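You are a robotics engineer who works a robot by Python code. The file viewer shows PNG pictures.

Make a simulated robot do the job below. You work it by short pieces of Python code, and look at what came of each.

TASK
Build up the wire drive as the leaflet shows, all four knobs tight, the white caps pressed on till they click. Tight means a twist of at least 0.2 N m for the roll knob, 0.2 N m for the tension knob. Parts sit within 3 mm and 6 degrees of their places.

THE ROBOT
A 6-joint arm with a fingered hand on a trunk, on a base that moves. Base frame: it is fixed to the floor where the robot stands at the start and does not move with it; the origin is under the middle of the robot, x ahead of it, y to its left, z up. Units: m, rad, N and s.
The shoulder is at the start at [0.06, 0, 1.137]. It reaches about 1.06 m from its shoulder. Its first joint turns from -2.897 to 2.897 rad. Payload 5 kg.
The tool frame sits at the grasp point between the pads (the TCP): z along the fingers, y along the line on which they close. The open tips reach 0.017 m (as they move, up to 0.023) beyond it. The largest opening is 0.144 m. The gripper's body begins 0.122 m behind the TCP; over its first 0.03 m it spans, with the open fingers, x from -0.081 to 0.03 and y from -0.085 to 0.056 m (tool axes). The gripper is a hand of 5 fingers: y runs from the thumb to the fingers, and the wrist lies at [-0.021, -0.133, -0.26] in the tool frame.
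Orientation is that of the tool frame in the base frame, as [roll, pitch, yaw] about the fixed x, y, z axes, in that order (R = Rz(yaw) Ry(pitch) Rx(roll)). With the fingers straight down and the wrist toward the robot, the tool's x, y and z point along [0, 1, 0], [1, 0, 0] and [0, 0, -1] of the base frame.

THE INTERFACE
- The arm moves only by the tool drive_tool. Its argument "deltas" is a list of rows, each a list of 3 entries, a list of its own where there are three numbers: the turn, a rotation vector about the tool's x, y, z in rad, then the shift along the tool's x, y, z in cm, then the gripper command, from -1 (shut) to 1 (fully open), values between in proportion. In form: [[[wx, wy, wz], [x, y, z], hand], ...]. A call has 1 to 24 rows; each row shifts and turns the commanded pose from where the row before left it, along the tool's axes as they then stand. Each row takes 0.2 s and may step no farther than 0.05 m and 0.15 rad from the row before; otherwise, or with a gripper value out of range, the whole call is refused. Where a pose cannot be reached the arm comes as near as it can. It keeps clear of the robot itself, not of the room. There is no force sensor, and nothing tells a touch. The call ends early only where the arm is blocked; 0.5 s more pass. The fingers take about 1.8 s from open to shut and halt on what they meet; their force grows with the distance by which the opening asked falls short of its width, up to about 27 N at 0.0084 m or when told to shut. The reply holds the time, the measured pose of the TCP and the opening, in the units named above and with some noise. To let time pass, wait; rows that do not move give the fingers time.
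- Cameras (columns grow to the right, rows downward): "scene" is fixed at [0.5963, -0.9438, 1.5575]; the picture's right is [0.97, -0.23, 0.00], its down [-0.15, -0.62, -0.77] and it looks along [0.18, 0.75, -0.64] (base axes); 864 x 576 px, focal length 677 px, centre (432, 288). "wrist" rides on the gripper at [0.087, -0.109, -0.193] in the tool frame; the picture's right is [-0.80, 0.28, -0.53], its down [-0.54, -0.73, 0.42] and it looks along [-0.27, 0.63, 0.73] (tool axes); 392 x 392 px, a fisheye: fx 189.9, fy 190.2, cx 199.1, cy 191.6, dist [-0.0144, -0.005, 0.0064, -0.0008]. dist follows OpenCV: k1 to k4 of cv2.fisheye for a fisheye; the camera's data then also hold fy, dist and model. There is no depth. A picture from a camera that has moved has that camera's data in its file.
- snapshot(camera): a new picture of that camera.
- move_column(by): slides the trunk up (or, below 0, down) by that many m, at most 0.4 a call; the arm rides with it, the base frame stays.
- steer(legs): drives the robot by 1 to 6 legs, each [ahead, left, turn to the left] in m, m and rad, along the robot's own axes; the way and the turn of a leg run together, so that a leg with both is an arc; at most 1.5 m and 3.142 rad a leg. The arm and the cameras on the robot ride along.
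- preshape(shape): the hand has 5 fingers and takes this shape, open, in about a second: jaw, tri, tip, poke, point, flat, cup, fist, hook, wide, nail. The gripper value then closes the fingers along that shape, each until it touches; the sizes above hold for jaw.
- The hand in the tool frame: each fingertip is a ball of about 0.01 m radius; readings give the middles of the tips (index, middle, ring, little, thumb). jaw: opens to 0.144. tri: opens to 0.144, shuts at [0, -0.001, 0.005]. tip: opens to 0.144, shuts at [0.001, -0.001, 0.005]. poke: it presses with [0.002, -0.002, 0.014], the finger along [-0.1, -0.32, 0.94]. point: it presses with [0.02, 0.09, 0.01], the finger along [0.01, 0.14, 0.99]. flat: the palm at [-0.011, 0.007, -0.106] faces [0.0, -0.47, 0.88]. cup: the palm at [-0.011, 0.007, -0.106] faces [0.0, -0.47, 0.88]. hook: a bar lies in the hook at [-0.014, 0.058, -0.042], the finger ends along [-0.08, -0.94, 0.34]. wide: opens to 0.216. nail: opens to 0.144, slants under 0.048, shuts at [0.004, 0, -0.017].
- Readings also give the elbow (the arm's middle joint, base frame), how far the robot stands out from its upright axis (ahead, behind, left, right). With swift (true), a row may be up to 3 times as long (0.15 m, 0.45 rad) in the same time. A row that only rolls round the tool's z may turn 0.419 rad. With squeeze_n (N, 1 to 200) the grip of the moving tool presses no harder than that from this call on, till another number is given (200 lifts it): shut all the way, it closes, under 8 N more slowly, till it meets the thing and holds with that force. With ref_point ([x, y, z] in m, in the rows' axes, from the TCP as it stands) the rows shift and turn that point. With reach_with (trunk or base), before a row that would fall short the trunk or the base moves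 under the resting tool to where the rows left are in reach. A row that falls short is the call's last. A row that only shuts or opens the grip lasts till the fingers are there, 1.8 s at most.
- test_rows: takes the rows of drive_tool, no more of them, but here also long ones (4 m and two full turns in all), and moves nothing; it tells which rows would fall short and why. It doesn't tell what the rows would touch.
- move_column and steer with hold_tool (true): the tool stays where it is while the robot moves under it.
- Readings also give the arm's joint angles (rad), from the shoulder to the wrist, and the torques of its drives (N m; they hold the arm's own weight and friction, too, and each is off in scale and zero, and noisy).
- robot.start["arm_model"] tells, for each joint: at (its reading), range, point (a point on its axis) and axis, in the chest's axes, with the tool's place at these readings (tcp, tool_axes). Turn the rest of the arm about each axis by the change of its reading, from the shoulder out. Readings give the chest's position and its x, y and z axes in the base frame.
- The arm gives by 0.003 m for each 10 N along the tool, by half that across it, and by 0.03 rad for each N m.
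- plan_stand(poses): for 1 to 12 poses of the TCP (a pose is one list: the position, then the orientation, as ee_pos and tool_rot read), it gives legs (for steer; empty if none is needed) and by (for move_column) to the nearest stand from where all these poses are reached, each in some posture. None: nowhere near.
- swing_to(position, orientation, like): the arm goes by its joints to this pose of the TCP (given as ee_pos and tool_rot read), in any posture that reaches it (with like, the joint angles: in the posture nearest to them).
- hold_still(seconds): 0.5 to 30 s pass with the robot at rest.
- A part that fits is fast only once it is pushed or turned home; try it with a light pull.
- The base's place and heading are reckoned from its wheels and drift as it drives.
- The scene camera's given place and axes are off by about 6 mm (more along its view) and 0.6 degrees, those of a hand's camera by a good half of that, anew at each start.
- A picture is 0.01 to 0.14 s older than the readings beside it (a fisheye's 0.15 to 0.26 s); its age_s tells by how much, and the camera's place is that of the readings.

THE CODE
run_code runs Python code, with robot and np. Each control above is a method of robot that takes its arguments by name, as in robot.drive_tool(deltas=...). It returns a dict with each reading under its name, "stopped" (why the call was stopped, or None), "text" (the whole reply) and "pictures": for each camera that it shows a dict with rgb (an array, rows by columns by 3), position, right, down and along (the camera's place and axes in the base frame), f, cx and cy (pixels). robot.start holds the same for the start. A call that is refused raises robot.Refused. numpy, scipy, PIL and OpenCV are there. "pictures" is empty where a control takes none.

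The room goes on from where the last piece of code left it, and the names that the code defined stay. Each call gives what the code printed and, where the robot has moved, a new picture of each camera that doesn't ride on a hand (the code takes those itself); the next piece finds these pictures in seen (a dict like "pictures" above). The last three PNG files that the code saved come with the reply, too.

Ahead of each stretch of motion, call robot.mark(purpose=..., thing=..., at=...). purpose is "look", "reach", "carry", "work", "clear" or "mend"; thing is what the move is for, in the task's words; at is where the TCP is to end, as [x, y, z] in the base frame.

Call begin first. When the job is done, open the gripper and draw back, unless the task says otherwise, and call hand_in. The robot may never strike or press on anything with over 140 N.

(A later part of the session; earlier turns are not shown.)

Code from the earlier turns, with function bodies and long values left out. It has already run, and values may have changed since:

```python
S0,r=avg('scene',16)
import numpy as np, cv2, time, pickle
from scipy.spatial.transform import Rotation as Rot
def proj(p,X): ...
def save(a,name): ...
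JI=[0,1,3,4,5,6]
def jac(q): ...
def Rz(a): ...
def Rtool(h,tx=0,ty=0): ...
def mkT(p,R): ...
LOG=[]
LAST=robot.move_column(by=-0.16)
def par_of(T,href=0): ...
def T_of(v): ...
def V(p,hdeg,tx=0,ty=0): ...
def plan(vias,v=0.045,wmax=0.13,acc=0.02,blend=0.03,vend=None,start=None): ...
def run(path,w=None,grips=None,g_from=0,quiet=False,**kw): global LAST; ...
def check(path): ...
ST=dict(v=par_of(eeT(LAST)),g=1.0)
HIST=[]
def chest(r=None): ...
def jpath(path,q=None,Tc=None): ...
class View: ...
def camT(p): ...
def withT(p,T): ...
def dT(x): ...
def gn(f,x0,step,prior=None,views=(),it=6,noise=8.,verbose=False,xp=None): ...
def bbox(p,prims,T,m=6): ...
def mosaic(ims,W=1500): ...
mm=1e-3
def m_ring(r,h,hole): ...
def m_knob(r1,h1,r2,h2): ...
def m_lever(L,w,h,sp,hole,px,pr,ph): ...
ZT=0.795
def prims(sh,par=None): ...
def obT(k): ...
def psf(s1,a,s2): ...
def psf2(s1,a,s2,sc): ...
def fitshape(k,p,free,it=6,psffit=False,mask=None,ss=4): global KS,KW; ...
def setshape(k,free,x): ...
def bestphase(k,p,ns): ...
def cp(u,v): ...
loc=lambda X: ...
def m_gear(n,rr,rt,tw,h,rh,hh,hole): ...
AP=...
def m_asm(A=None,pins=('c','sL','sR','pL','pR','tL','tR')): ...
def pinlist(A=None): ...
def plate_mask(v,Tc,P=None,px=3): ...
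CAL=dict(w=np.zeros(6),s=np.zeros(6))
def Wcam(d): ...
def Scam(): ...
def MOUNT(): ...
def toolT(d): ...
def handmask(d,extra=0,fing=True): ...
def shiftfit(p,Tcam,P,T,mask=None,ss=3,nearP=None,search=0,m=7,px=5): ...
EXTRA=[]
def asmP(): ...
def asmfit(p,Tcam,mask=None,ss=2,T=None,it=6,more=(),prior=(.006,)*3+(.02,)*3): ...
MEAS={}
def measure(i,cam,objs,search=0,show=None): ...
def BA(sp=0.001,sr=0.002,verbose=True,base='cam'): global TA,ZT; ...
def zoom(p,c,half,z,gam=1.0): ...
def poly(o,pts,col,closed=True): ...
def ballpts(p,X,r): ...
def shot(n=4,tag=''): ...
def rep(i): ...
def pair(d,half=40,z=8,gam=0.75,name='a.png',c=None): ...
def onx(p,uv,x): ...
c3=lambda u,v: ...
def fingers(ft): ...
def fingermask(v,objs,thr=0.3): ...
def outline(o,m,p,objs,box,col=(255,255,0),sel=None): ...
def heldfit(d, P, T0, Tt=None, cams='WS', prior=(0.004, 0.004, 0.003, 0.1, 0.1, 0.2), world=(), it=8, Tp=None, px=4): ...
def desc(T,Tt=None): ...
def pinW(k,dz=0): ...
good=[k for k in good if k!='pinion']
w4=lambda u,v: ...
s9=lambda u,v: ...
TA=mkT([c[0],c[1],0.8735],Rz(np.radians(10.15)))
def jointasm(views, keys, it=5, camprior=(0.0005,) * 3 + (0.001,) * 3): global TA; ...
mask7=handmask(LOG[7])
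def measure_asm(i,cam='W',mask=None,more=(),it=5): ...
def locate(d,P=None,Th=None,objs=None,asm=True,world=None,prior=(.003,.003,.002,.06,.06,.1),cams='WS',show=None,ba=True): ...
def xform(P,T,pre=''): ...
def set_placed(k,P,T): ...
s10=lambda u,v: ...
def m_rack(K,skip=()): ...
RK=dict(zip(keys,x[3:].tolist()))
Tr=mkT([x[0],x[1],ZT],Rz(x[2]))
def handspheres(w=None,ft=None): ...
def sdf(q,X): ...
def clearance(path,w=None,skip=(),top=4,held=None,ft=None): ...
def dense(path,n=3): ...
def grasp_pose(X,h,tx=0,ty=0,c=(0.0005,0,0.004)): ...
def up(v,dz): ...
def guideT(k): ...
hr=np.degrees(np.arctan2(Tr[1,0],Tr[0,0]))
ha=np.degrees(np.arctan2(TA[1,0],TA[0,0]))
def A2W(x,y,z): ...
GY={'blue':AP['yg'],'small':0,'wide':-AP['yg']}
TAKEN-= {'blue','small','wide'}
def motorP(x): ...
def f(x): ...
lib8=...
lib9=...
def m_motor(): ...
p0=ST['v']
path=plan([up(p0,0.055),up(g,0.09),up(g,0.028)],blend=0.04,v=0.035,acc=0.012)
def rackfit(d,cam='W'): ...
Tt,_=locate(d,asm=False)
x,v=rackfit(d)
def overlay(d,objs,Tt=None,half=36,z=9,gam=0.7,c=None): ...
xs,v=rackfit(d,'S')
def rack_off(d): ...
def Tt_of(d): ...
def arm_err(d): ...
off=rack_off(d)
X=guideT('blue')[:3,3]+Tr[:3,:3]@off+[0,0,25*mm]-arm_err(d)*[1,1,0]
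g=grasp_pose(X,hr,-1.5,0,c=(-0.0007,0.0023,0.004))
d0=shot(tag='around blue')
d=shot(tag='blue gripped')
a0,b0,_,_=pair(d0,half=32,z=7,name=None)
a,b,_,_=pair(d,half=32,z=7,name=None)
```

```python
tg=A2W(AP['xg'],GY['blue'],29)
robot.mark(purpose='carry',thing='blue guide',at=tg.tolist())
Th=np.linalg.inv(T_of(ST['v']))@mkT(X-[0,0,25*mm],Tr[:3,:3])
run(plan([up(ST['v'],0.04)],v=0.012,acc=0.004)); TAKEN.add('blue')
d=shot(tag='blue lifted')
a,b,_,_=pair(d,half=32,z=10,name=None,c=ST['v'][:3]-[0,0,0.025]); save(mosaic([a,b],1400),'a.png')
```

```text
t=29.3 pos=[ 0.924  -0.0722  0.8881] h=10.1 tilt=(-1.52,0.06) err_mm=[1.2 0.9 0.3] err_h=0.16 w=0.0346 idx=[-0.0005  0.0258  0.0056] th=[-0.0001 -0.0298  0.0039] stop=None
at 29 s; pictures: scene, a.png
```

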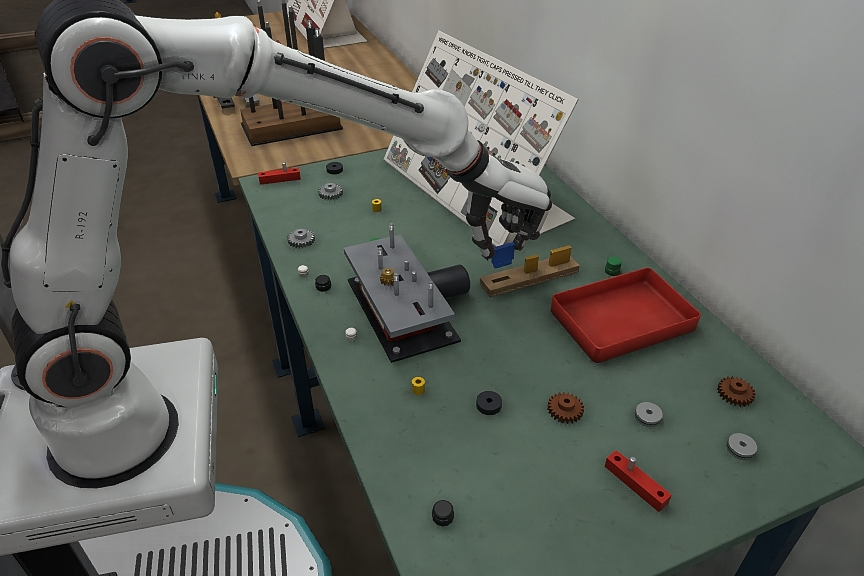

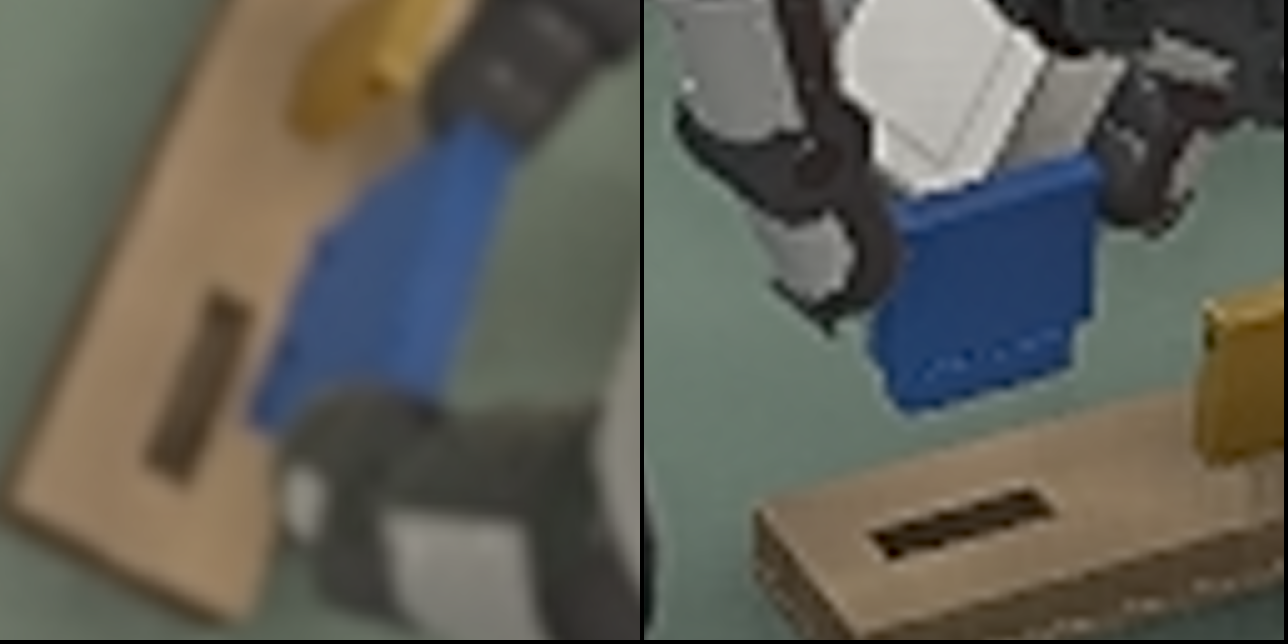

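```python
def m_guide(L,t,H,Lt,D): return [('b','g',0,0,0,H*mm,L*mm,t*mm,0),('b','g',0,0,-D*mm,0,Lt*mm,t*mm,0)]
def heldshape(d,fn,par,free,T0,Tt,world=(),it=6,prior=(.003,.003,.002,.06,.06,.1)):
    F=fingers(d['rd']['fingertips']); VS=[]; par=list(par)
    for cam in 'WS':
        C=np.linalg.inv(MOUNT()) if cam=='W' else np.linalg.inv(Scam())@Tt; P=fn(*par)
        v=View(d[cam],bbox(withT(d[cam],np.linalg.inv(C)),P,T0,9),ss=4,mask=handmask(d,fing=False) if cam=='W' else None)
        oth=[(F,C)]+[(Q,C@np.linalg.inv(Tt)@T) for Q,T in world]; v.wt*=fingermask(v,[(P,C@T0)]+oth); v.near([(P,C@T0)],5); v.local=True; VS.append((v,C,oth))
    def f(x):
        q=list(par)
        for j,k in enumerate(free): q[k]=x[6+j]
        P=fn(*q); return np.concatenate([v.resid([(P,C@T0@dT(x))]+oth) for v,C,oth in VS])
    x,Cv,e=gn(f,np.r_[np.zeros(6),[par[k] for k in free]],[3e-4]*3+[.015]*3+[.3]*len(free),list(prior)+[2]*len(free),[a[0] for a in VS],it=it)
    for j,k in enumerate(free): par[k]=float(x[6+j])
    return T0@dT(x),par,e,[a[0] for a in VS]
Tt,_=locate(d,asm=False)
GP=[38.5,7.8,32,31,10]
Th,sd,e,vs=heldfit(d,m_guide(*GP),Th,world=[(m_rack(RK,TAKEN),Tr)]); print(desc(Th,Tt),e)
Th2,par,e,vs=heldshape(d,m_guide,GP,[0,1,2,3,4],Th,Tt,world=[(m_rack(RK,TAKEN),Tr)]); print(desc(Th2,Tt),par,e)
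save(mosaic([v.show(6) for v in vs],1400),'a.png')
```

```text
vs cmd (mm,mrad): vis [-0.1  0.1  0.   0.4  0.4  0.3] ee [ 1.2  0.9  0.3  2.7 -0.4  1. ] cam [-1.7  0.   1.6  2.3  0.   1.2]
res {}
tool xyz [-1.84  0.47 27.53] tilt(axis in tool x,y) [-0.5 -0.1] yaw 0.4 | base [ 0.9242 -0.0746  0.8603] tilt [-1.4 -0.8] yaw 10.4 5.003061294555664
tool xyz [-1.86  0.43 27.63] tilt(axis in tool x,y) [1.2 1.6] yaw 1.3 | base [ 0.9242 -0.0746  0.8602] tilt [-0.   1.2] yaw 11.2 [38.96857947316907, 7.947526976577876, 30.684042570037022, 32.029697890905254, 9.064395175651747] 4.11131477355957
at 29 s; pictures: a.png
```

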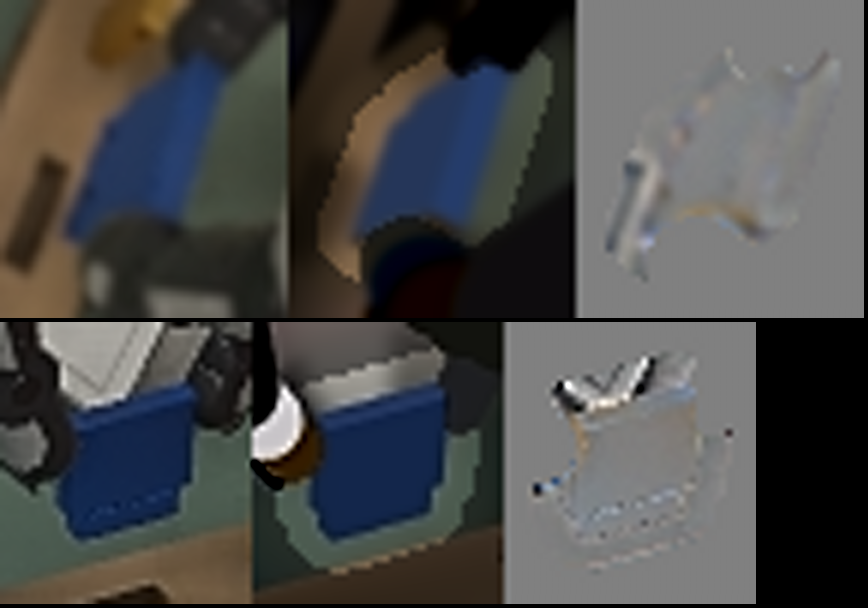

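```python
GP=[38.6,7.8,31.3,31.3,9.5]; Th=Th2.copy()
def pose_for(Xpart,Th,h,tx=0,ty=0):
    R=Rtool(*np.radians([h,tx,ty])); return V(np.array(Xpart)-R@Th[:3,3],h,tx,ty)
g=pose_for(A2W(AP['xg'],GY['blue'],9.5+7),Th,ha+90-0.8,-1.5,0); p0=ST['v']
a_=up(p0,0.075); b_=g.copy(); b_[2]=0.985
path=plan([a_,b_,g],blend=[0.04,0.02],v=0.04,acc=0.012,vend=0.005)
hs=[((Th@np.array([x*mm,0,z*mm,1]))[:3],0.005) for x in (-15,0,15) for z in (-5,5,15,27)]
print(len(path),clearance(dense(path),held=hs,ft=LAST['fingertips'])); print(check(path).split('\n')[0])
run(path)
d=shot(tag='blue over slot'); ims=[]
Tt,Th=locate(d,m_guide(*GP),Th,show=ims)
def inA(T): B=np.linalg.inv(TA)@T; return 'asm xyz %s tilt %s yaw %.2f'%(np.round(B[:3,3]*1000,2),np.round(np.degrees(B[:2,2]),2),np.degrees(np.arctan2(B[1,0],B[0,0])))
print(inA(Tt@Th),AP['xg'],AP['yg'],CAL['w']*1000)
a,b,_,_=pair(d,half=36,z=8,name=None,c=ST['v'][:3]-[0,0,0.025]); save(mosaic([a,b]+ims,1400),'a.png')
```

```text
18 [('plate', 6.5, 'held', 54), ('_tsL', 8.9, 'F_t1', 54), ('_tL', 9.7, 'held', 48), ('_ttL', 10.0, 'held', 47)]
every row is in reach
t=33.1 pos=[ 0.7247 -0.019   0.9185] h=99.0 tilt=(-1.35,0.29) err_mm=[-0.8 -0.3  0.5] err_h=-0.14 w=0.0346 idx=[-0.0005  0.0258  0.0056] th=[-0.0001 -0.0298  0.0039] stop=None
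vs cmd (mm,mrad): vis [ 0.  -0.1  0.5 -2.2  2.8 -2.7] ee [-0.8 -0.3  0.5 -2.4  2.6  5. ] cam [-0.4 -1.5  0.3 -1.6  1.   3. ]
res {'asm': [0.0, 0.8, -0.1, -11.3, -7.4, -2.4], 'capR': [-0.7, 0.7]}
tool xyz [-0.06 -1.4  29.27] tilt(axis in tool x,y) [-0.6  2.1] yaw -0.5 | base [ 0.7258 -0.0195  0.8892] tilt [0.3 0.8] yaw 98.5 e 4.4
asm xyz [ 6.83 78.22 15.56] tilt [0.45 0.71] yaw 88.53 6.492360789399103 81.62703775928664 [ 1.8531  0.6368  1.0994 -2.2196  2.718   1.6769]
at 33 s; pictures: scene, a.png
```

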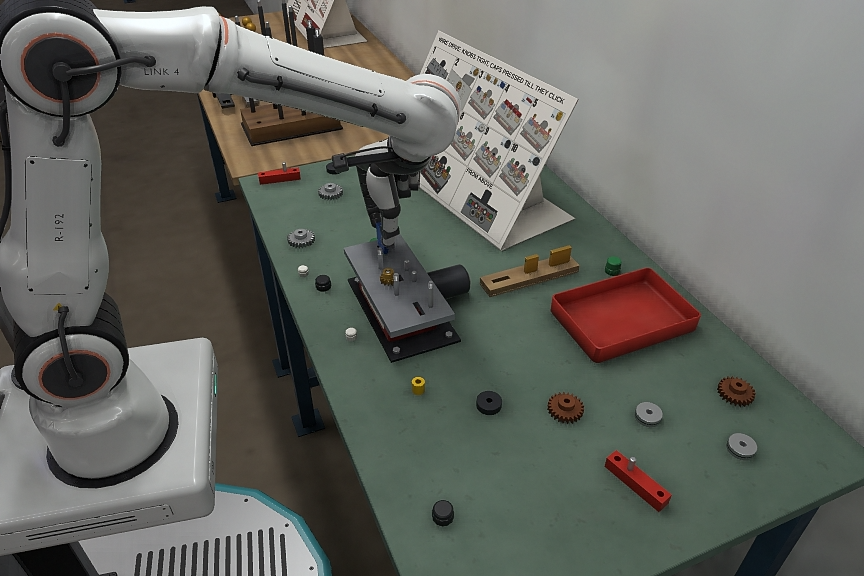

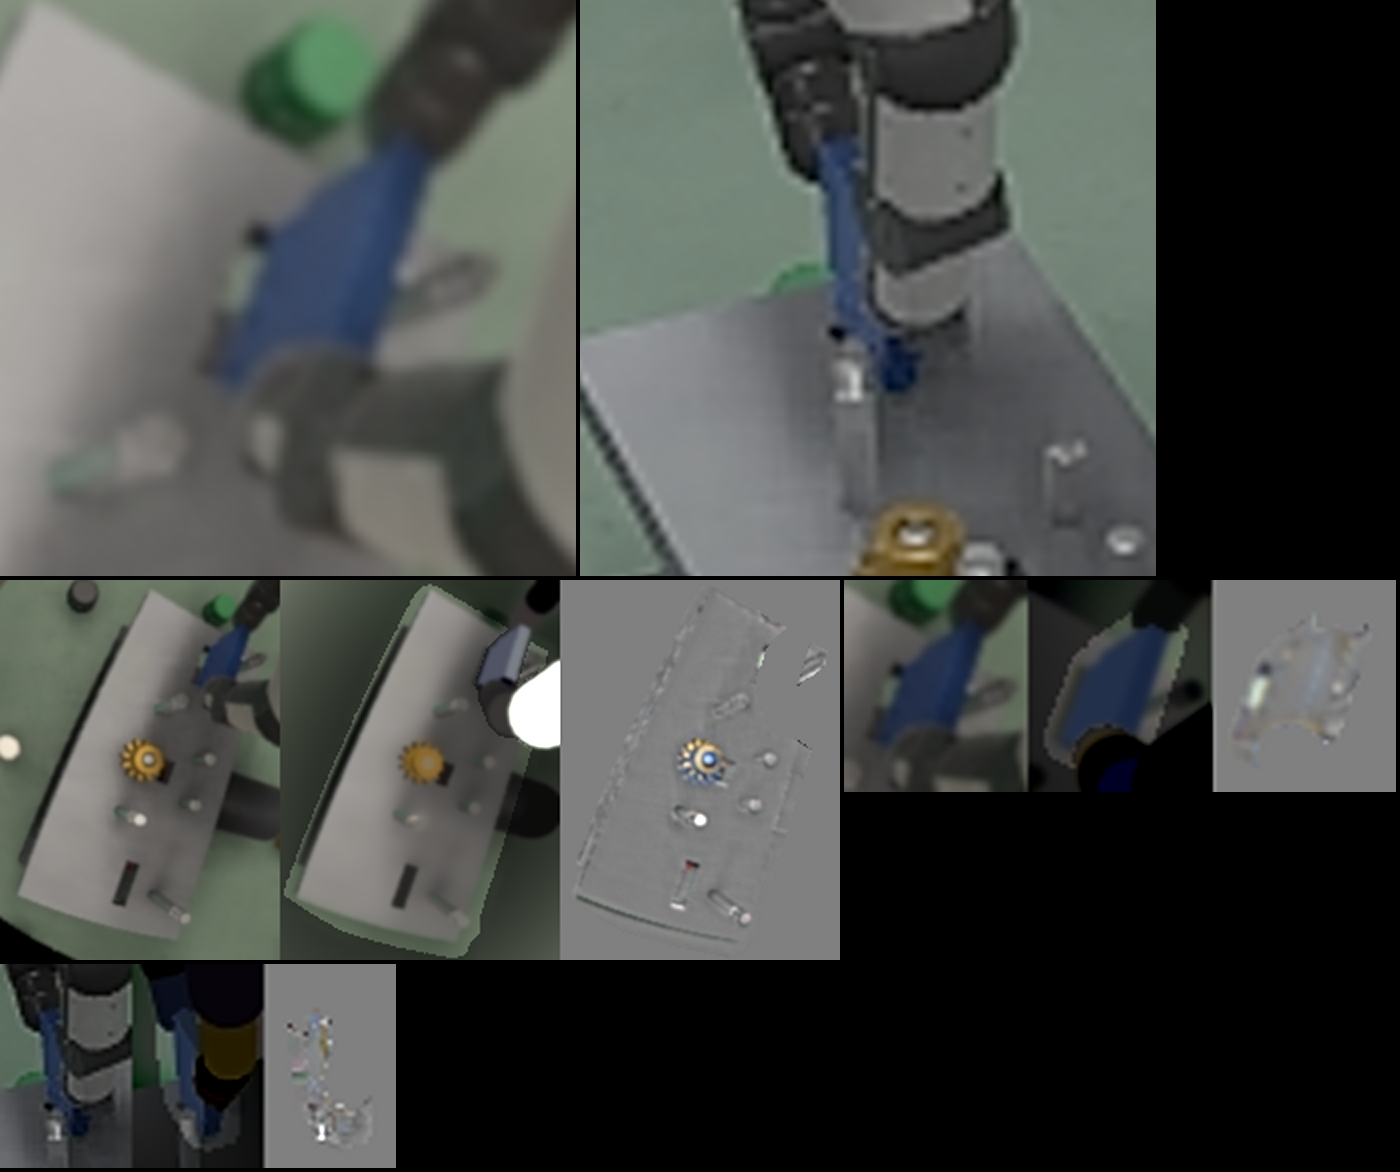

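```python
def asmfit(p,Tcam,mask=None,ss=2,T=None,it=6,more=(),prior=(.006,)*3+(.02,)*3):
    T=TA if T is None else T; P=asmP(); nearP=[q for q in P if q[1] not in('foot','house','motor')]
    q=withT(p,Tcam); v=View(p,bbox(q,nearP,T,7),ss=ss,mask=mask); Tc=np.linalg.inv(Tcam)@T; more=list(more)
    v.near([(nearP,Tc)],6)
    if more: v.wt*=fingermask(v,[(P,Tc)]+more,0.08)
    if (v.cov*v.wt).sum()<300: return None
    f3=lambda x: v.resid([(P,Tc@dT(np.r_[x,0,0,0]))]+more)
    x3,_,_=gn(f3,np.zeros(3),[5e-4]*3,[.003,.003,.001],[],it=3,noise=30.)
    v.local=True; f=lambda x: v.resid([(P,Tc@dT(x))]+more)
    x,C,e=gn(f,np.r_[x3,0,0,0],[4e-4]*3+[.004,.008,.004],prior,[v],it=it,xp=np.zeros(6))
    return dict(T=Tc@dT(x),C=C,e=e,v=v,x=x)
def asF(P): return [(q[0],'F_'+q[1])+tuple(q[2:]) for q in P]
def remeasure(i,P=None,Th=None,it=6):
    d=LOG[i]; C=np.linalg.inv(MOUNT()); more=[(fingers(d['rd']['fingertips']),C)]+([(asF(P),C@Th)] if P is not None else [])
    v,r=measure_asm(i,'W',handmask(d,fing=False),more=more,it=it); return v,r
i=len(LOG)-1; t=time.time()
for k in range(2):
    v,r=remeasure(i,m_guide(*GP),Th); print(r['x']*1000,r['e'])
    measure(i,'W',good,search=1); D=BA(verbose=1); print({k[2]:np.round(e,1).tolist() for k,e in D.items() if k[0]==i})
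print({k[:2]:np.round(e,1).tolist() for k,e in D.items() if k[2]=='asm'}); Tt=rep(i); print(time.time()-t)
save(v.show(3),'a.png')
```

```text
[ 0.1986  1.1604 -1.6254 -2.5507 -3.9329  1.4705] 2.5999958515167236
cost 109.1 n 217 w [ 1.2768  0.863   0.4285 -2.0376  2.2478  1.9713] sd [1.5141 1.2227 1.9354 0.8325 0.7489 0.8533] 
s [-5.9701 -0.7846  2.9295  2.1537  1.9721 -1.9473] odo [-6.4323  1.4874  0.2268] 
ZT 0.8042601597005188 0.002641188341595198 asm [ 0.7318 -0.0971  0.8735] 10.002186001190081 [0.5316 0.5475 2.6408 1.1228]
{'asm': [-0.1, 0.3, 0.2, 1.1, 0.9, -0.8], 'bknobL': [0.1, 0.2], 'capR': [-0.2, 0.2], 'capL': [-0.0, 0.1], 'gearA': [0.0, 0.0], 'gearB': [0.1, 0.1]}
[ 0.0953 -0.3909 -0.0659  0.6811  2.2433  1.0687] 2.5919549465179443
cost 107.9 n 217 w [ 1.2618  0.7434  0.5135 -2.1595  2.4573  1.7758] sd [1.5139 1.2208 1.9366 0.8316 0.749  0.8533] 
s [-5.8981 -0.851   2.9359  2.1034  2.0291 -1.9569] odo [-6.386   1.6297  0.1383] 
ZT 0.8042708606606821 0.0026414525634733607 asm [ 0.7319 -0.0971  0.8735] 10.003714075938259 [0.5304 0.5469 2.641  1.1248]
{'asm': [-0.1, 0.3, 0.1, -0.1, -0.7, -1.2], 'bknobL': [0.1, 0.2], 'capR': [-0.3, 0.2], 'capL': [-0.1, 0.1], 'gearA': [0.1, -0.0], 'gearB': [0.1, 0.1]}
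{(0, 'S'): [-0.1, 0.1, 0.1, -0.0, 0.3, 1.0], (7, 'W'): [0.1, -0.1, -0.2, -2.7, -2.9, -1.3], (8, 'W'): [0.1, 0.0, -0.1, 1.5, -0.3, 0.2], (9, 'W'): [0.1, -0.1, -0.1, 1.6, -0.8, 1.0], (11, 'W'): [-0.1, -0.1, -0.1, 5.8, 4.0, 1.1], (16, 'W'): [-0.1, 0.3, 0.1, -0.1, -0.7, -1.2]}
vs cmd (mm,mrad): vis [ 0.1 -0.2  1.7 -2.7  2.  -1.4] ee [-0.8 -0.3  0.5 -2.4  2.6  5. ] cam [-0.4 -1.5  0.3 -1.6  1.   3. ]
52.31609344482422
at 33 s; pictures: a.png
```

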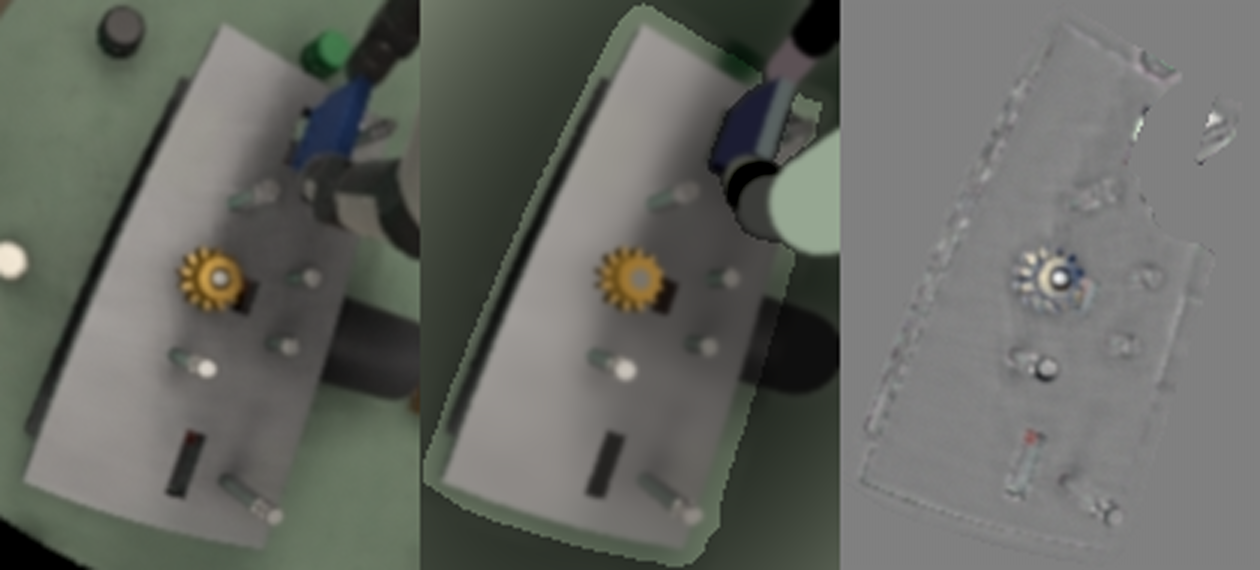

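```python
def amask(i,P=None,Th=None):
    d=LOG[i]; C=np.linalg.inv(MOUNT()); v=View(d['W'],(0,0,392,392),ss=1); objs=[(fingers(d['rd']['fingertips']),C)]+([(asF(P),C@Th)] if P is not None else [])
    m=handmask(d,fing=False)*fingermask(v,objs,0.05); return cv2.erode(m,np.ones((3,3),np.uint8))
m16=amask(16,m_guide(*GP),Th); uv=proj(withT(LOG[16]['W'],LOG[16]['Tw']),A2W(AP['xs'],0,8)); cv2.circle(m16,(int(uv[0]),int(uv[1])),14,0,-1)
uv=proj(withT(LOG[16]['W'],LOG[16]['Tw']),obT('gknobL')[:3,3]+[0,0,.012]); cv2.circle(m16,(int(uv[0]),int(uv[1])),12,0,-1)
EX=list(EXTRA); EXTRA[:]=[]; t=time.time()
vw=[(S0,Scam(),None,False,()),(LOG[7]['W'],LOG[7]['Tw'],mask7,True,()),(LOG[16]['W'],LOG[16]['Tw'],m16,True,())]
VS=jointasm(vw,['W','L','xs','ys','hs','xp','yp','hp','yt','ht','xg','yg','gw','gl','r','rt'],it=3,camprior=(.001,)*3+(.002,)*3); EXTRA[:]=EX; print(time.time()-t)
save(mosaic([v.show(2) for v in VS]),'a.png')
```

```text
[ 0.732  -0.0972  0.8735] 9.98799945769013 {'W': 104.63, 'L': 229.03, 'xs': -12.63, 'ys': 36.31, 'hs': 39.58, 'xp': 25.23, 'yp': 16.0, 'hp': 16.94, 'yt': 83.43, 'ht': 47.18, 'xg': 6.43, 'yg': 81.52, 'gw': 8.27, 'gl': 32.06, 'r': 3.98, 'rt': 3.47} [-0.1371  0.3873 -0.0236  1.179   1.1802  0.4057 -0.489  -0.1244  0.1583 -0.8529  1.8189  0.1636] 2.6015677452087402
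88.50727558135986
at 33 s; pictures: a.png
```

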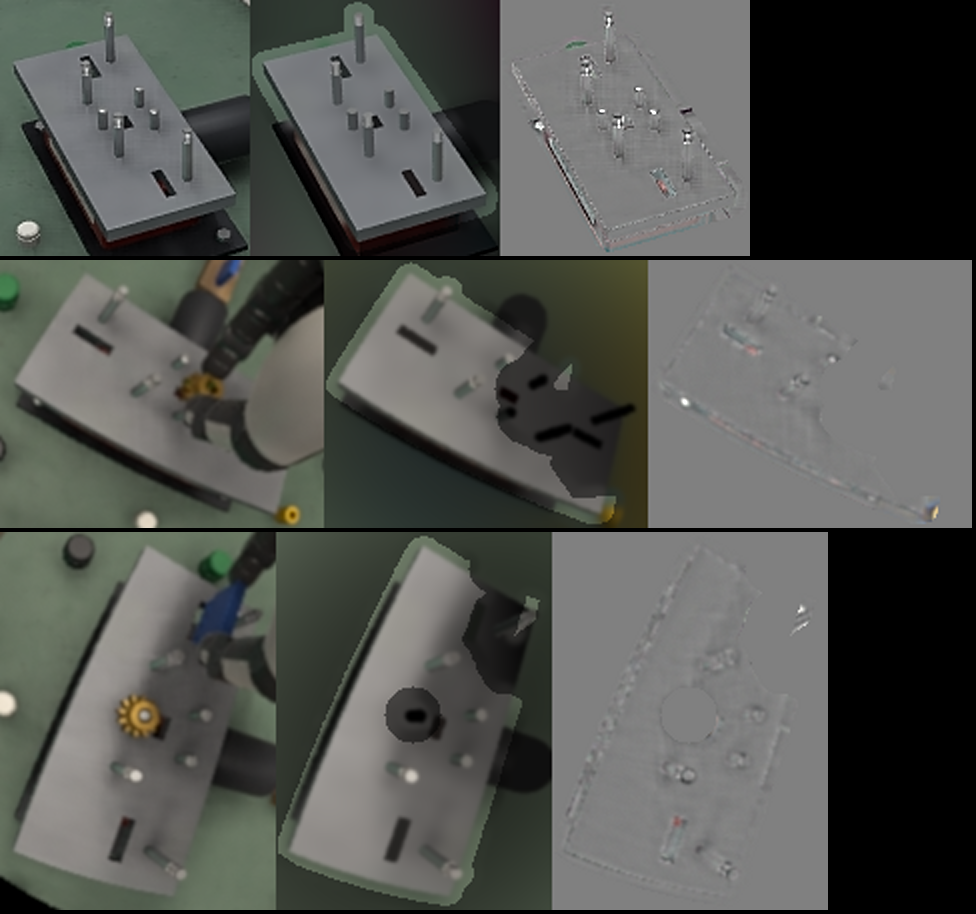

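```python
EX=list(EXTRA); EXTRA[:]=[]
v,r=measure_asm(0,'S'); v,r=measure_asm(7,'W',mask7)
for j in (8,9,11): MEAS.pop((j,'W','asm'),None)
EXTRA[:]=EX
v,r=measure_asm(16,'W',m16); D=BA(verbose=1); print({k[:2]:np.round(e,1).tolist() for k,e in D.items() if k[2]=='asm'})
d=LOG[16]; Tt=rep(16)
def Tt_asm(i):
    # tool pose such that the wrist picture's own fit of the drive holds exactly
    return TA@np.linalg.inv(MEAS[(i,'W','asm')]['T'])@np.linalg.inv(MOUNT())
print(np.round((Tt_asm(16)-Tt)[:3,3]*1000,2))
for rep_ in range(2):
    Th,par,e,vs=heldshape(d,m_guide,GP,[],Th,Tt,world=[(asmP(),TA)]); print(desc(Th),inA(Tt@Th),e)
print(AP['xg'],AP['yg'])
save(mosaic(overlay(d,[(m_guide(*GP),Tt@Th),(m_asm(),TA)],half=30,z=11,c=(Tt@Th)[:3,3])+[v.show(5) for v in vs],1400),'a.png')
```

```text
cost 90.7 n 199 w [ 1.0124  0.9108  0.4149 -1.7853  3.0696  1.8461] sd [1.5176 1.2261 1.937  0.8808 0.8015 0.8702] 
s [-5.5839 -1.01    2.8306  1.8704  1.7393 -1.6373] odo [-6.563   1.6818  0.0304] 
ZT 0.8041810179048674 0.002643624866129562 asm [ 0.7319 -0.0972  0.8735] 9.997667238977975 [0.5374 0.5545 2.6431 1.2135]
{(0, 'S'): [-0.0, 0.0, 0.0, -0.5, 0.9, 0.6], (7, 'W'): [0.1, -0.2, -0.3, 1.6, -3.3, 0.2], (16, 'W'): [-0.1, 0.1, 0.1, -0.0, -0.6, -0.6]}
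vs cmd (mm,mrad): vis [ 0.1 -0.2  1.6 -2.6  1.6 -1. ] ee [-0.8 -0.3  0.5 -2.4  2.6  5. ] cam [-0.4 -1.5  0.3 -1.6  1.   3. ]
[-0.07  0.13  0.12]
tool xyz [ 0.64 -1.23 30.01] tilt(axis in tool x,y) [-1.   1.3] yaw -0.4 asm xyz [ 6.74 77.79 16.14] tilt [ 0.95 -0.17] yaw 88.59 4.303352355957031
tool xyz [ 0.27 -0.19 30.9 ] tilt(axis in tool x,y) [-1.2  1.8] yaw -0.6 asm xyz [ 7.13 78.84 15.28] tilt [1.11 0.33] yaw 88.47 4.315647125244141
6.434616417795674 81.52382249460618
at 33 s; pictures: a.png
```

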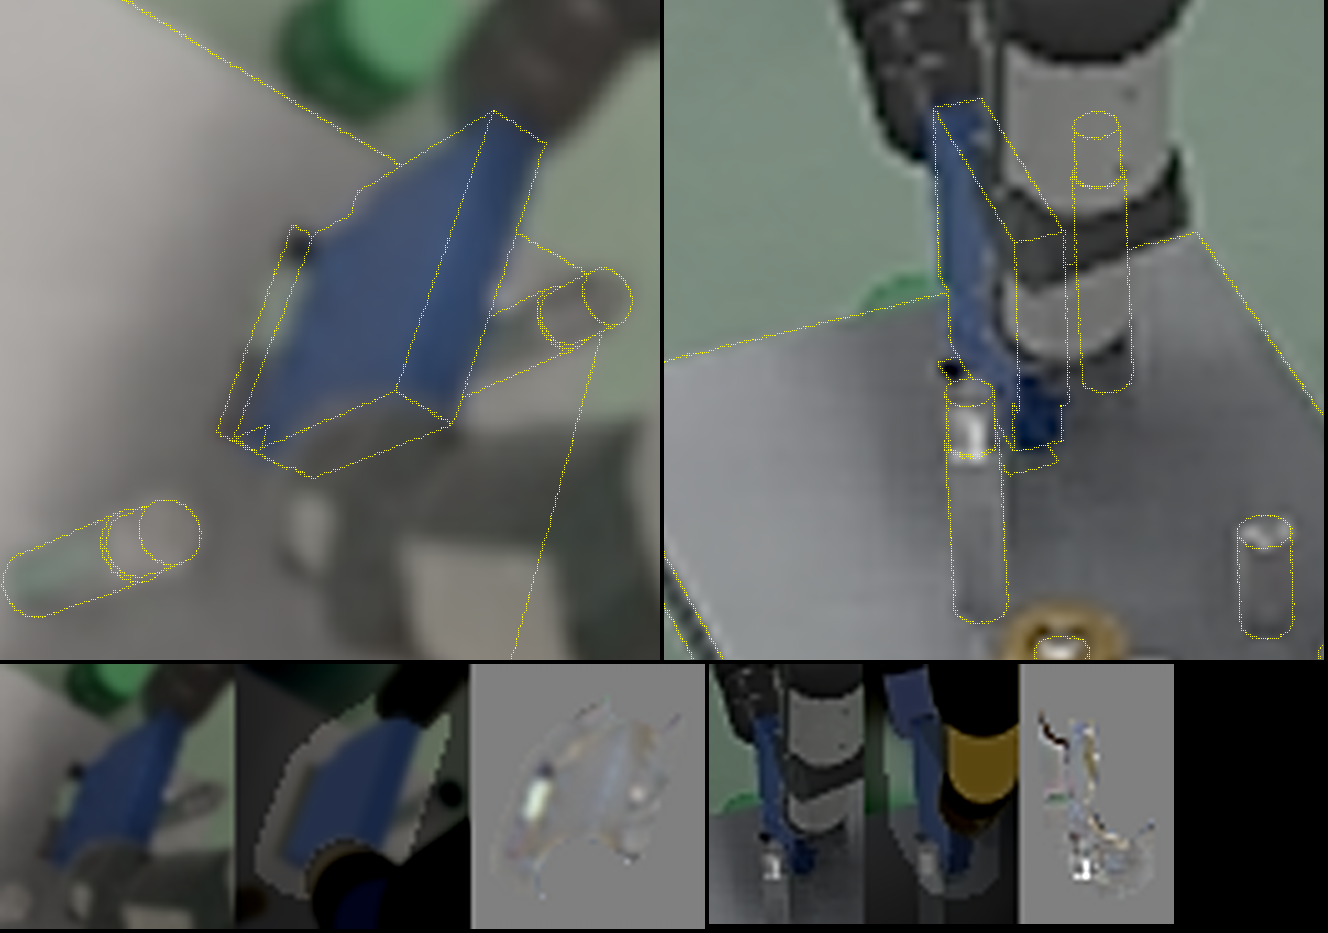

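```python
def m_rack(K,skip=()):
    a={k:v*mm for k,v in K.items()}; hs=[]; P=[]
    for n,x,L in (('blue',a['x1'],a['L1']),('small',a['x2'],a['L2']),('wide',a['x3'],a['L1'])):
        if n not in skip: P.append(('b',n,x,a['y'],a['h'],a['h']+a['H'],L,a['t'],0))
        else: hs.append((x,a['y'],L-0.0066,0.0083))
    return [('b','rack',0,0,0,a['h'],a['L'],a['W'],0,hs)]+P
t=time.time()
VS=[];Cs=[];SK=[]
items=[(S0,Scam(),None,()),(LOG[15]['S'],Scam(),None,('blue',)),(LOG[7]['W'],LOG[7]['Tw'],handmask(LOG[7]),()),(LOG[4]['W'],LOG[4]['Tw'],None,()),(LOG[12]['W'],LOG[12]['Tw'],amask(12),()),(LOG[15]['W'],LOG[15]['Tw'],amask(15,m_guide(*GP),Th),('blue',))]
Tr=mkT([Tr[0,3]-0.0025,Tr[1,3]+0.002,ZT],Tr[:3,:3])
mS=np.ones((576,864),np.float32); mS[:268,470:524]=0; items[1]=(LOG[15]['S'],Scam(),mS,('blue',))
for p,Tc,mk,sk in items:
    v=View(p,bbox(withT(p,Tc),m_rack(RK),Tr,8),ss=3,mask=mk); v.near([(m_rack(RK,sk),np.linalg.inv(Tc)@Tr)],5); VS.append(v); Cs.append(np.linalg.inv(Tc)); SK.append(sk)
keys=['L','W','h','x1','x2','x3','L1','L2','t','H']; n=len(keys)
def f(x):
    K=dict(RK); K.update(zip(keys,x[3:3+n])); T=mkT([x[0],x[1],ZT],Rz(x[2])); out=[]
    for j,(v,C,sk) in enumerate(zip(VS,Cs,SK)):
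        if j>=4: C=C@mkT(-x[3+n+3*(j-4):6+n+3*(j-4)],np.eye(3))
        out.append(v.resid([(m_rack(K,sk),C@T),(asmP()[:1]+m_motor(),C@TA)]))
    return np.concatenate(out)
x0=np.r_[Tr[:2,3],np.arctan2(Tr[1,0],Tr[0,0]),[RK[k] for k in keys],np.zeros(6)]; st=np.r_[4e-4,4e-4,.004,[.4]*n,[4e-4]*6]; pr=np.r_[.01,.01,.1,[1]*n,[3e-4]*6]
x,C,e=gn(f,x0,st,pr,VS,it=3)
for v in VS: v.local=True
x,C,e=gn(f,x,st,pr,VS,it=4,xp=x0)
RK.update(zip(keys,x[3:3+n].tolist())); Tr=mkT([x[0],x[1],ZT],Rz(x[2])); print(x[:2],np.degrees(x[2]),{k:round(v,2) for k,v in RK.items()},x[-6:]*1000,e,time.time()-t)
Tt15=mkT(x[-3:],np.eye(3))@Tt_of(LOG[15])
def multiheld(shots,fn,par,T0,free=(),it=6,prior=(.003,.003,.003,.06,.06,.1),slack=0.0002):
    # shots: (d,Tt,world,cams)
    VS=[]; par=list(par); P=fn(*par)
    for d,Tt,world,cams in shots:
        F=fingers(d['rd']['fingertips'])
        for cam in cams:
            C=np.linalg.inv(MOUNT()) if cam=='W' else np.linalg.inv(Scam())@Tt
            v=View(d[cam],bbox(withT(d[cam],np.linalg.inv(C)),P,T0,9),ss=4,mask=handmask(d,fing=False) if cam=='W' else None)
            oth=[(F,C)]+[(Q,C@np.linalg.inv(Tt)@T) for Q,T in world]; v.wt*=fingermask(v,[(P,C@T0)]+oth,0.2); v.near([(P,C@T0)],5); VS.append((v,C,oth))
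    def f(x):
        q=list(par)
        for j,k in enumerate(free): q[k]=x[6+j]
        P=fn(*q); return np.concatenate([v.resid([(P,C@T0@dT(x))]+oth) for v,C,oth in VS])
    x0=np.r_[np.zeros(6),[par[k] for k in free]]; st=[3e-4]*3+[.015]*3+[.3]*len(free); pr=list(prior)+[1]*len(free); vs=[a[0] for a in VS]
    x,Cv,e=gn(f,x0,st,pr,vs,it=3)
    for v in vs: v.local=True
    x,Cv,e=gn(f,x,st,pr,vs,it=it,xp=x0)
    for j,k in enumerate(free): par[k]=float(x[6+j])
    return T0@dT(x),par,e,vs
shots=[(LOG[15],Tt15,[(m_rack(RK,TAKEN),Tr)],'WS'),(LOG[16],Tt,[(asmP(),TA)],'WS')]
for free in ((),(0,1,2,3,4)):
    Th2,par,e,vs=multiheld(shots,m_guide,GP,Th,free); print(desc(Th2),inA(Tt@Th2),np.round(par,2),e)
save(mosaic([v.show(4) for v in vs]+[v.show(3) for v in VS[4:]],1400),'a.png')
```

```text
[ 0.9788 -0.0627] 9.946688755965013 {'L': 179.52, 'W': 39.92, 'h': 14.7, 'x1': -58.85, 'x2': -0.1, 'x3': 58.59, 'y': 0.06, 'L1': 38.5, 'L2': 22.84, 't': 8.01, 'H': 31.7} [-1.059  -0.9796 -0.2339 -0.7105 -1.0401 -0.4765] 3.1973884105682373 51.45123219490051
tool xyz [ 0.75 -1.67 27.36] tilt(axis in tool x,y) [ 0.7 -0.3] yaw -0.1 asm xyz [ 6.62 77.28 18.77] tilt [-0.82 -1.72] yaw 88.93 [38.6  7.8 31.3 31.3  9.5] 3.9014124870300293
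tool xyz [ 0.75 -1.79 26.86] tilt(axis in tool x,y) [ 0.7 -0.2] yaw -0.1 asm xyz [ 6.62 77.15 19.27] tilt [-0.81 -1.59] yaw 88.87 [38.71  7.72 30.45 31.5   9.42] 3.801483154296875
at 33 s; pictures: a.png
```

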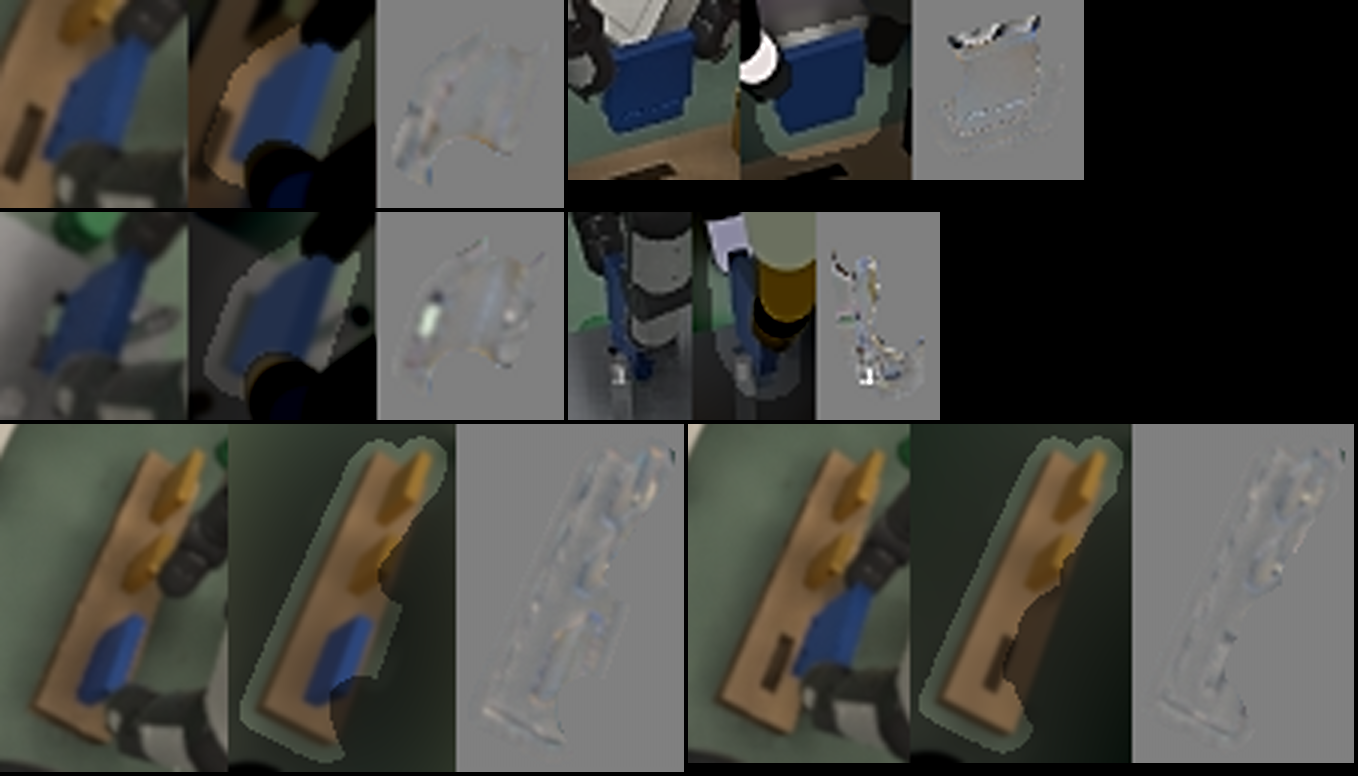

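```python
GP=[38.6,7.8,30.9,31.4,9.45]; Th,_,e,vs=multiheld(shots,m_guide,GP,Th2); print(desc(Th),inA(Tt@Th))
def aim(X,Tt,Th,yaw=None,level=1.0,cmd=None):
    # command that brings the held part's origin to X (base), upright, with the given yaw
    cmd=ST['v'] if cmd is None else cmd; B=Tt@Th; ax=np.cross(B[:3,2],[0,0,1.]); Rl=Rot.from_rotvec(ax*level).as_matrix(); Rn=Rl@B[:3,:3]
    if yaw is not None:
        dy=np.radians(yaw)-np.arctan2(Rn[1,0],Rn[0,0]); Rn=Rz((dy+np.pi)%(2*np.pi)-np.pi)@Rn
    return par_of(mkT(X,Rn)@np.linalg.inv(B)@T_of(cmd),cmd[3])
ha=np.degrees(np.arctan2(TA[1,0],TA[0,0]))
g=aim(A2W(AP['xg'],AP['yg'],GP[4]+1.5),Tt,Th,ha+90); print(g-ST['v'])
run(plan([up(g,0.003),g],v=0.006,acc=0.004,blend=0.002))
d=shot(tag='blue at slot')
def locate(d,P=None,Th=None,asm=True,show=None,objs=None):
    i=[j for j,x in enumerate(LOG) if x is d][0]; d['Tw']=T_of(d['cmd'])@MOUNT()
    prev=LOG[i-1]
    if 'Tw' in prev and 'cmd' in prev and np.abs(prev['cmd']-d['cmd']).max()<0.05: d['Tw']=T_of(d['cmd'])@np.linalg.inv(T_of(prev['cmd']))@prev['Tw']
    if asm:
        v,r=remeasure(i,P,Th,it=5)
        if show is not None: show.append(v.show(2))
    measure(i,'W',[k for k in good if k not in TAKEN] if objs is None else objs,search=1)
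    D=BA(verbose=0); Tt=rep(i)
    print('res',{k[2]:np.round(e,1).tolist() for k,e in D.items() if k[0]==i and (k[2]=='asm' or np.abs(e).max()>0.35)},'n',sum(k[0]==i for k in D))
    return Tt
ims=[]; Tt=locate(d,m_guide(*GP),Th,show=ims); print(inA(Tt@Th), inA(Tt@Th@mkT([0,0,-GP[4]*mm],np.eye(3))))
Th3,_,e,vs=multiheld([(d,Tt,[(asmP(),TA)],'WS')],m_guide,GP,Th,prior=(.0005,.0003,.0002,.01,.01,.01)); print(desc(Th3),inA(Tt@Th3))
save(mosaic(overlay(d,[(m_guide(*GP),Tt@Th),(m_asm(),TA)],half=26,z=10,c=(Tt@Th)[:3,3])+list(pair(d,half=26,z=10,c=(Tt@Th)[:3,3],name=None)[:2]),1100),'a.png')
```

```text
tool xyz [ 0.78 -1.7  27.07] tilt(axis in tool x,y) [ 0.7 -0. ] yaw -0.3 asm xyz [ 6.59 77.25 19.07] tilt [-0.77 -1.42] yaw 88.73
[-0.0007  0.0049 -0.0082  0.0221  0.0249  0.0131]
t=34.2 pos=[ 0.7256 -0.0133  0.9101] h=100.4 tilt=(-0.09,0.92) err_mm=[0.8 0.5 0.3] err_h=-0.03 w=0.0345 idx=[-0.0005  0.0258  0.0056] th=[-0.0001 -0.0298  0.0039] stop=None
vs cmd (mm,mrad): vis [ 0.2  0.   0.1  0.7  0.5 -1.2] ee [ 0.8  0.5  0.3 -0.5 -0.3  2.9] cam [ 0.6 -0.3  0.7 -0.4 -1.3  1.3]
res {'asm': [-0.1, 0.2, 0.1, 1.7, 0.1, -0.6]} n 6
asm xyz [ 6.76 81.97  9.44] tilt [-0.01 -0.06] yaw 90.18 asm xyz [ 6.76 81.98 -0.01] tilt [-0.01 -0.06] yaw 90.18
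tool xyz [ 0.71 -1.79 27.66] tilt(axis in tool x,y) [0. 1.] yaw -0.3 asm xyz [ 6.81 81.87  8.84] tilt [0.63 0.93] yaw 90.17
at 34 s; pictures: scene, a.png
```

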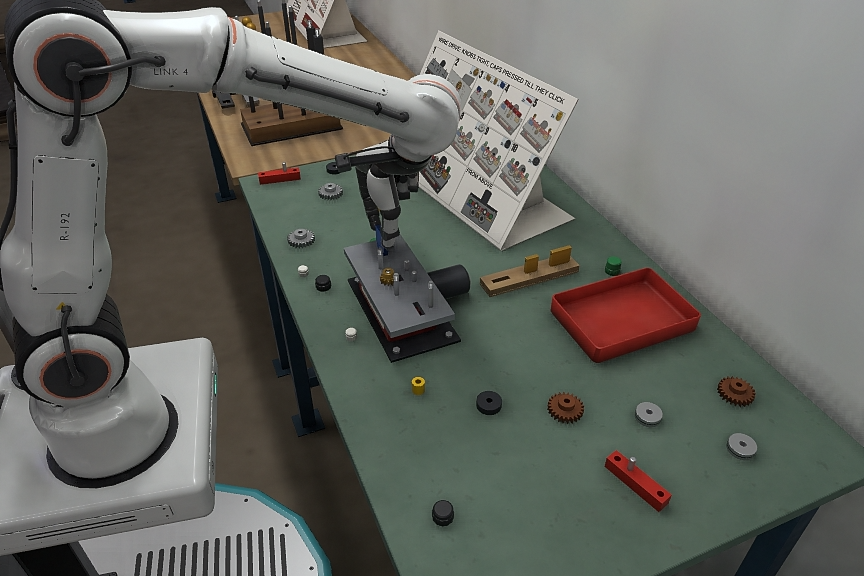

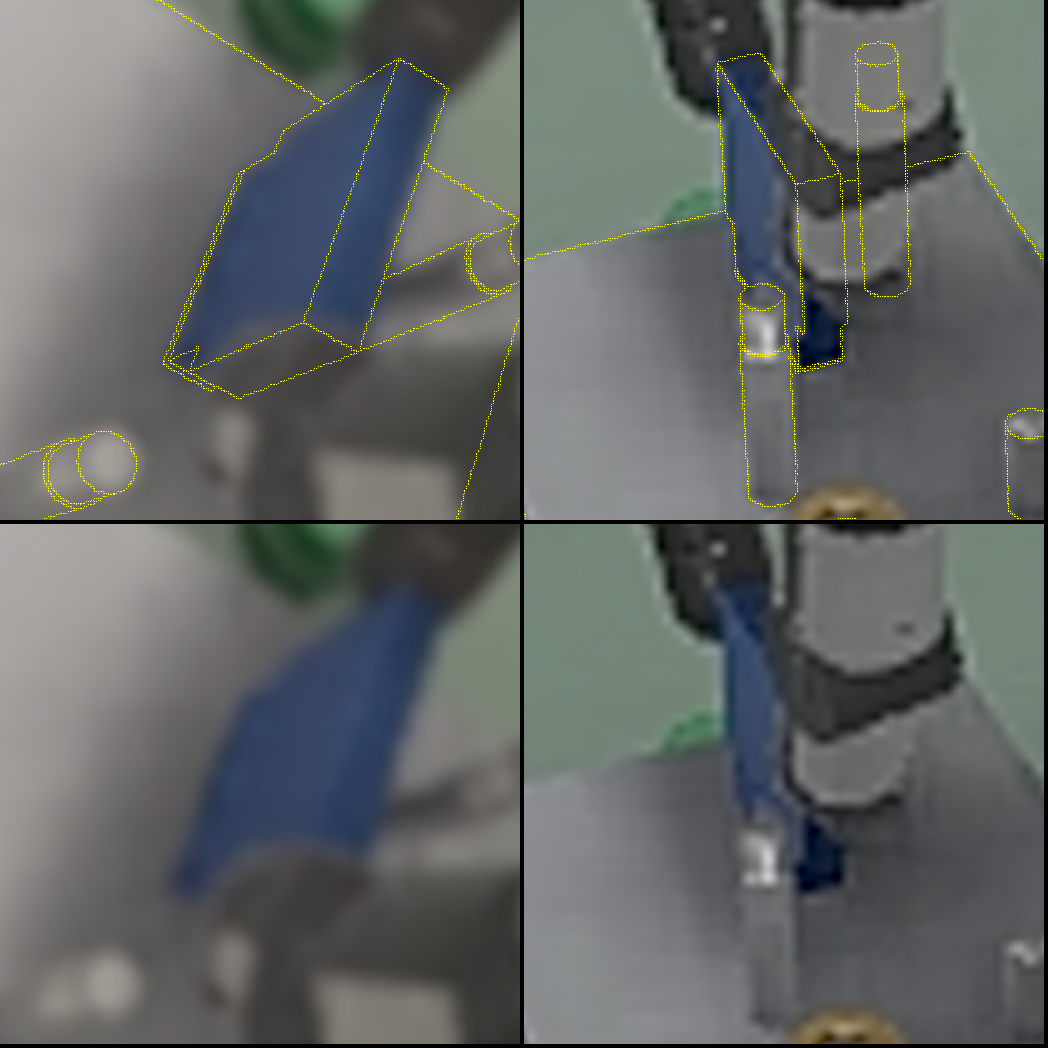

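```python
def force(t0,r=None):
    # rough force on the hand (base frame) from the change of drive torques
    r=r or LAST; q=np.array(r['joint angles']); T,J=jac(q); dt=(np.array(r['joint torques'])-np.array(t0))[JI]
    sg=np.array([.35,.45,.35,.08,.08,.05]); A=J[:3].T/sg[:,None]; F=-np.linalg.lstsq(A,dt/sg,rcond=None)[0]
    return np.round(chest(r)[:3,:3]@F,1)
print([h['rd']['joint torques'] for h in HIST[-2:]]); t0=LAST['joint torques']
g=aim(A2W(AP['xg'],AP['yg'],GP[4]),Tt,Th,ha+90); print((g-ST['v'])*1000)
run([g,up(g,-0.001),up(g,-0.0025),up(g,-0.004)]); print(LAST['joint torques'],force(t0))
d=shot(tag='blue started')
Tt=locate(d,m_guide(*GP),Th); print(inA(Tt@Th))
Th3,_,e,vs=multiheld([(d,Tt,[(asmP(),TA)],'WS')],m_guide,GP,Th,prior=(.001,.001,.002,.02,.02,.02)); print(desc(Th3),inA(Tt@Th3))
save(mosaic(overlay(d,[(m_guide(*GP),Tt@Th),(m_asm(),TA)],half=26,z=9,c=(Tt@Th)[:3,3]),1100),'a.png')
```

```text
[[-2.15, -22.71, -0.22, -12.26, 2.06, 1.38, 0.24], [-2.42, -22.99, -0.08, -11.86, 1.78, 1.23, 0.29]]
[-0.2354 -0.4643  0.0105 -3.3252  1.0781  0.1408]
t=35.4 pos=[ 0.7233 -0.0139  0.9069] h=100.4 tilt=(-0.09,0.92) err_mm=[-1.3  0.3  1.1] err_h=0.16 w=0.0345 idx=[-0.0005  0.0258  0.0056] th=[-0.0001 -0.0298  0.0039] stop=None
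[-2.6, -22.66, -0.23, -11.96, 1.99, 1.37, 0.23] [ 0.1 -0.9  0.1]
vs cmd (mm,mrad): vis [-0.2  0.2  0.5  2.2 -1.4 -2.3] ee [-1.3  0.3  1.1  2.8 -1.4  2.7] cam [ 0.5 -0.3  1.3  3.7 -4.  -0.4]
res {'asm': [-0.0, 0.1, 0.1, 1.4, -1.7, 0.1]} n 6
asm xyz [ 5.98 81.87  5.72] tilt [-0.06 -0.11] yaw 90.08
tool xyz [ 0.28 -1.89 28.1 ] tilt(axis in tool x,y) [0.3 2.5] yaw -0.4 asm xyz [ 6.46 81.67  4.68] tilt [0.26 2.36] yaw 89.95
at 35 s; pictures: scene, a.png
```

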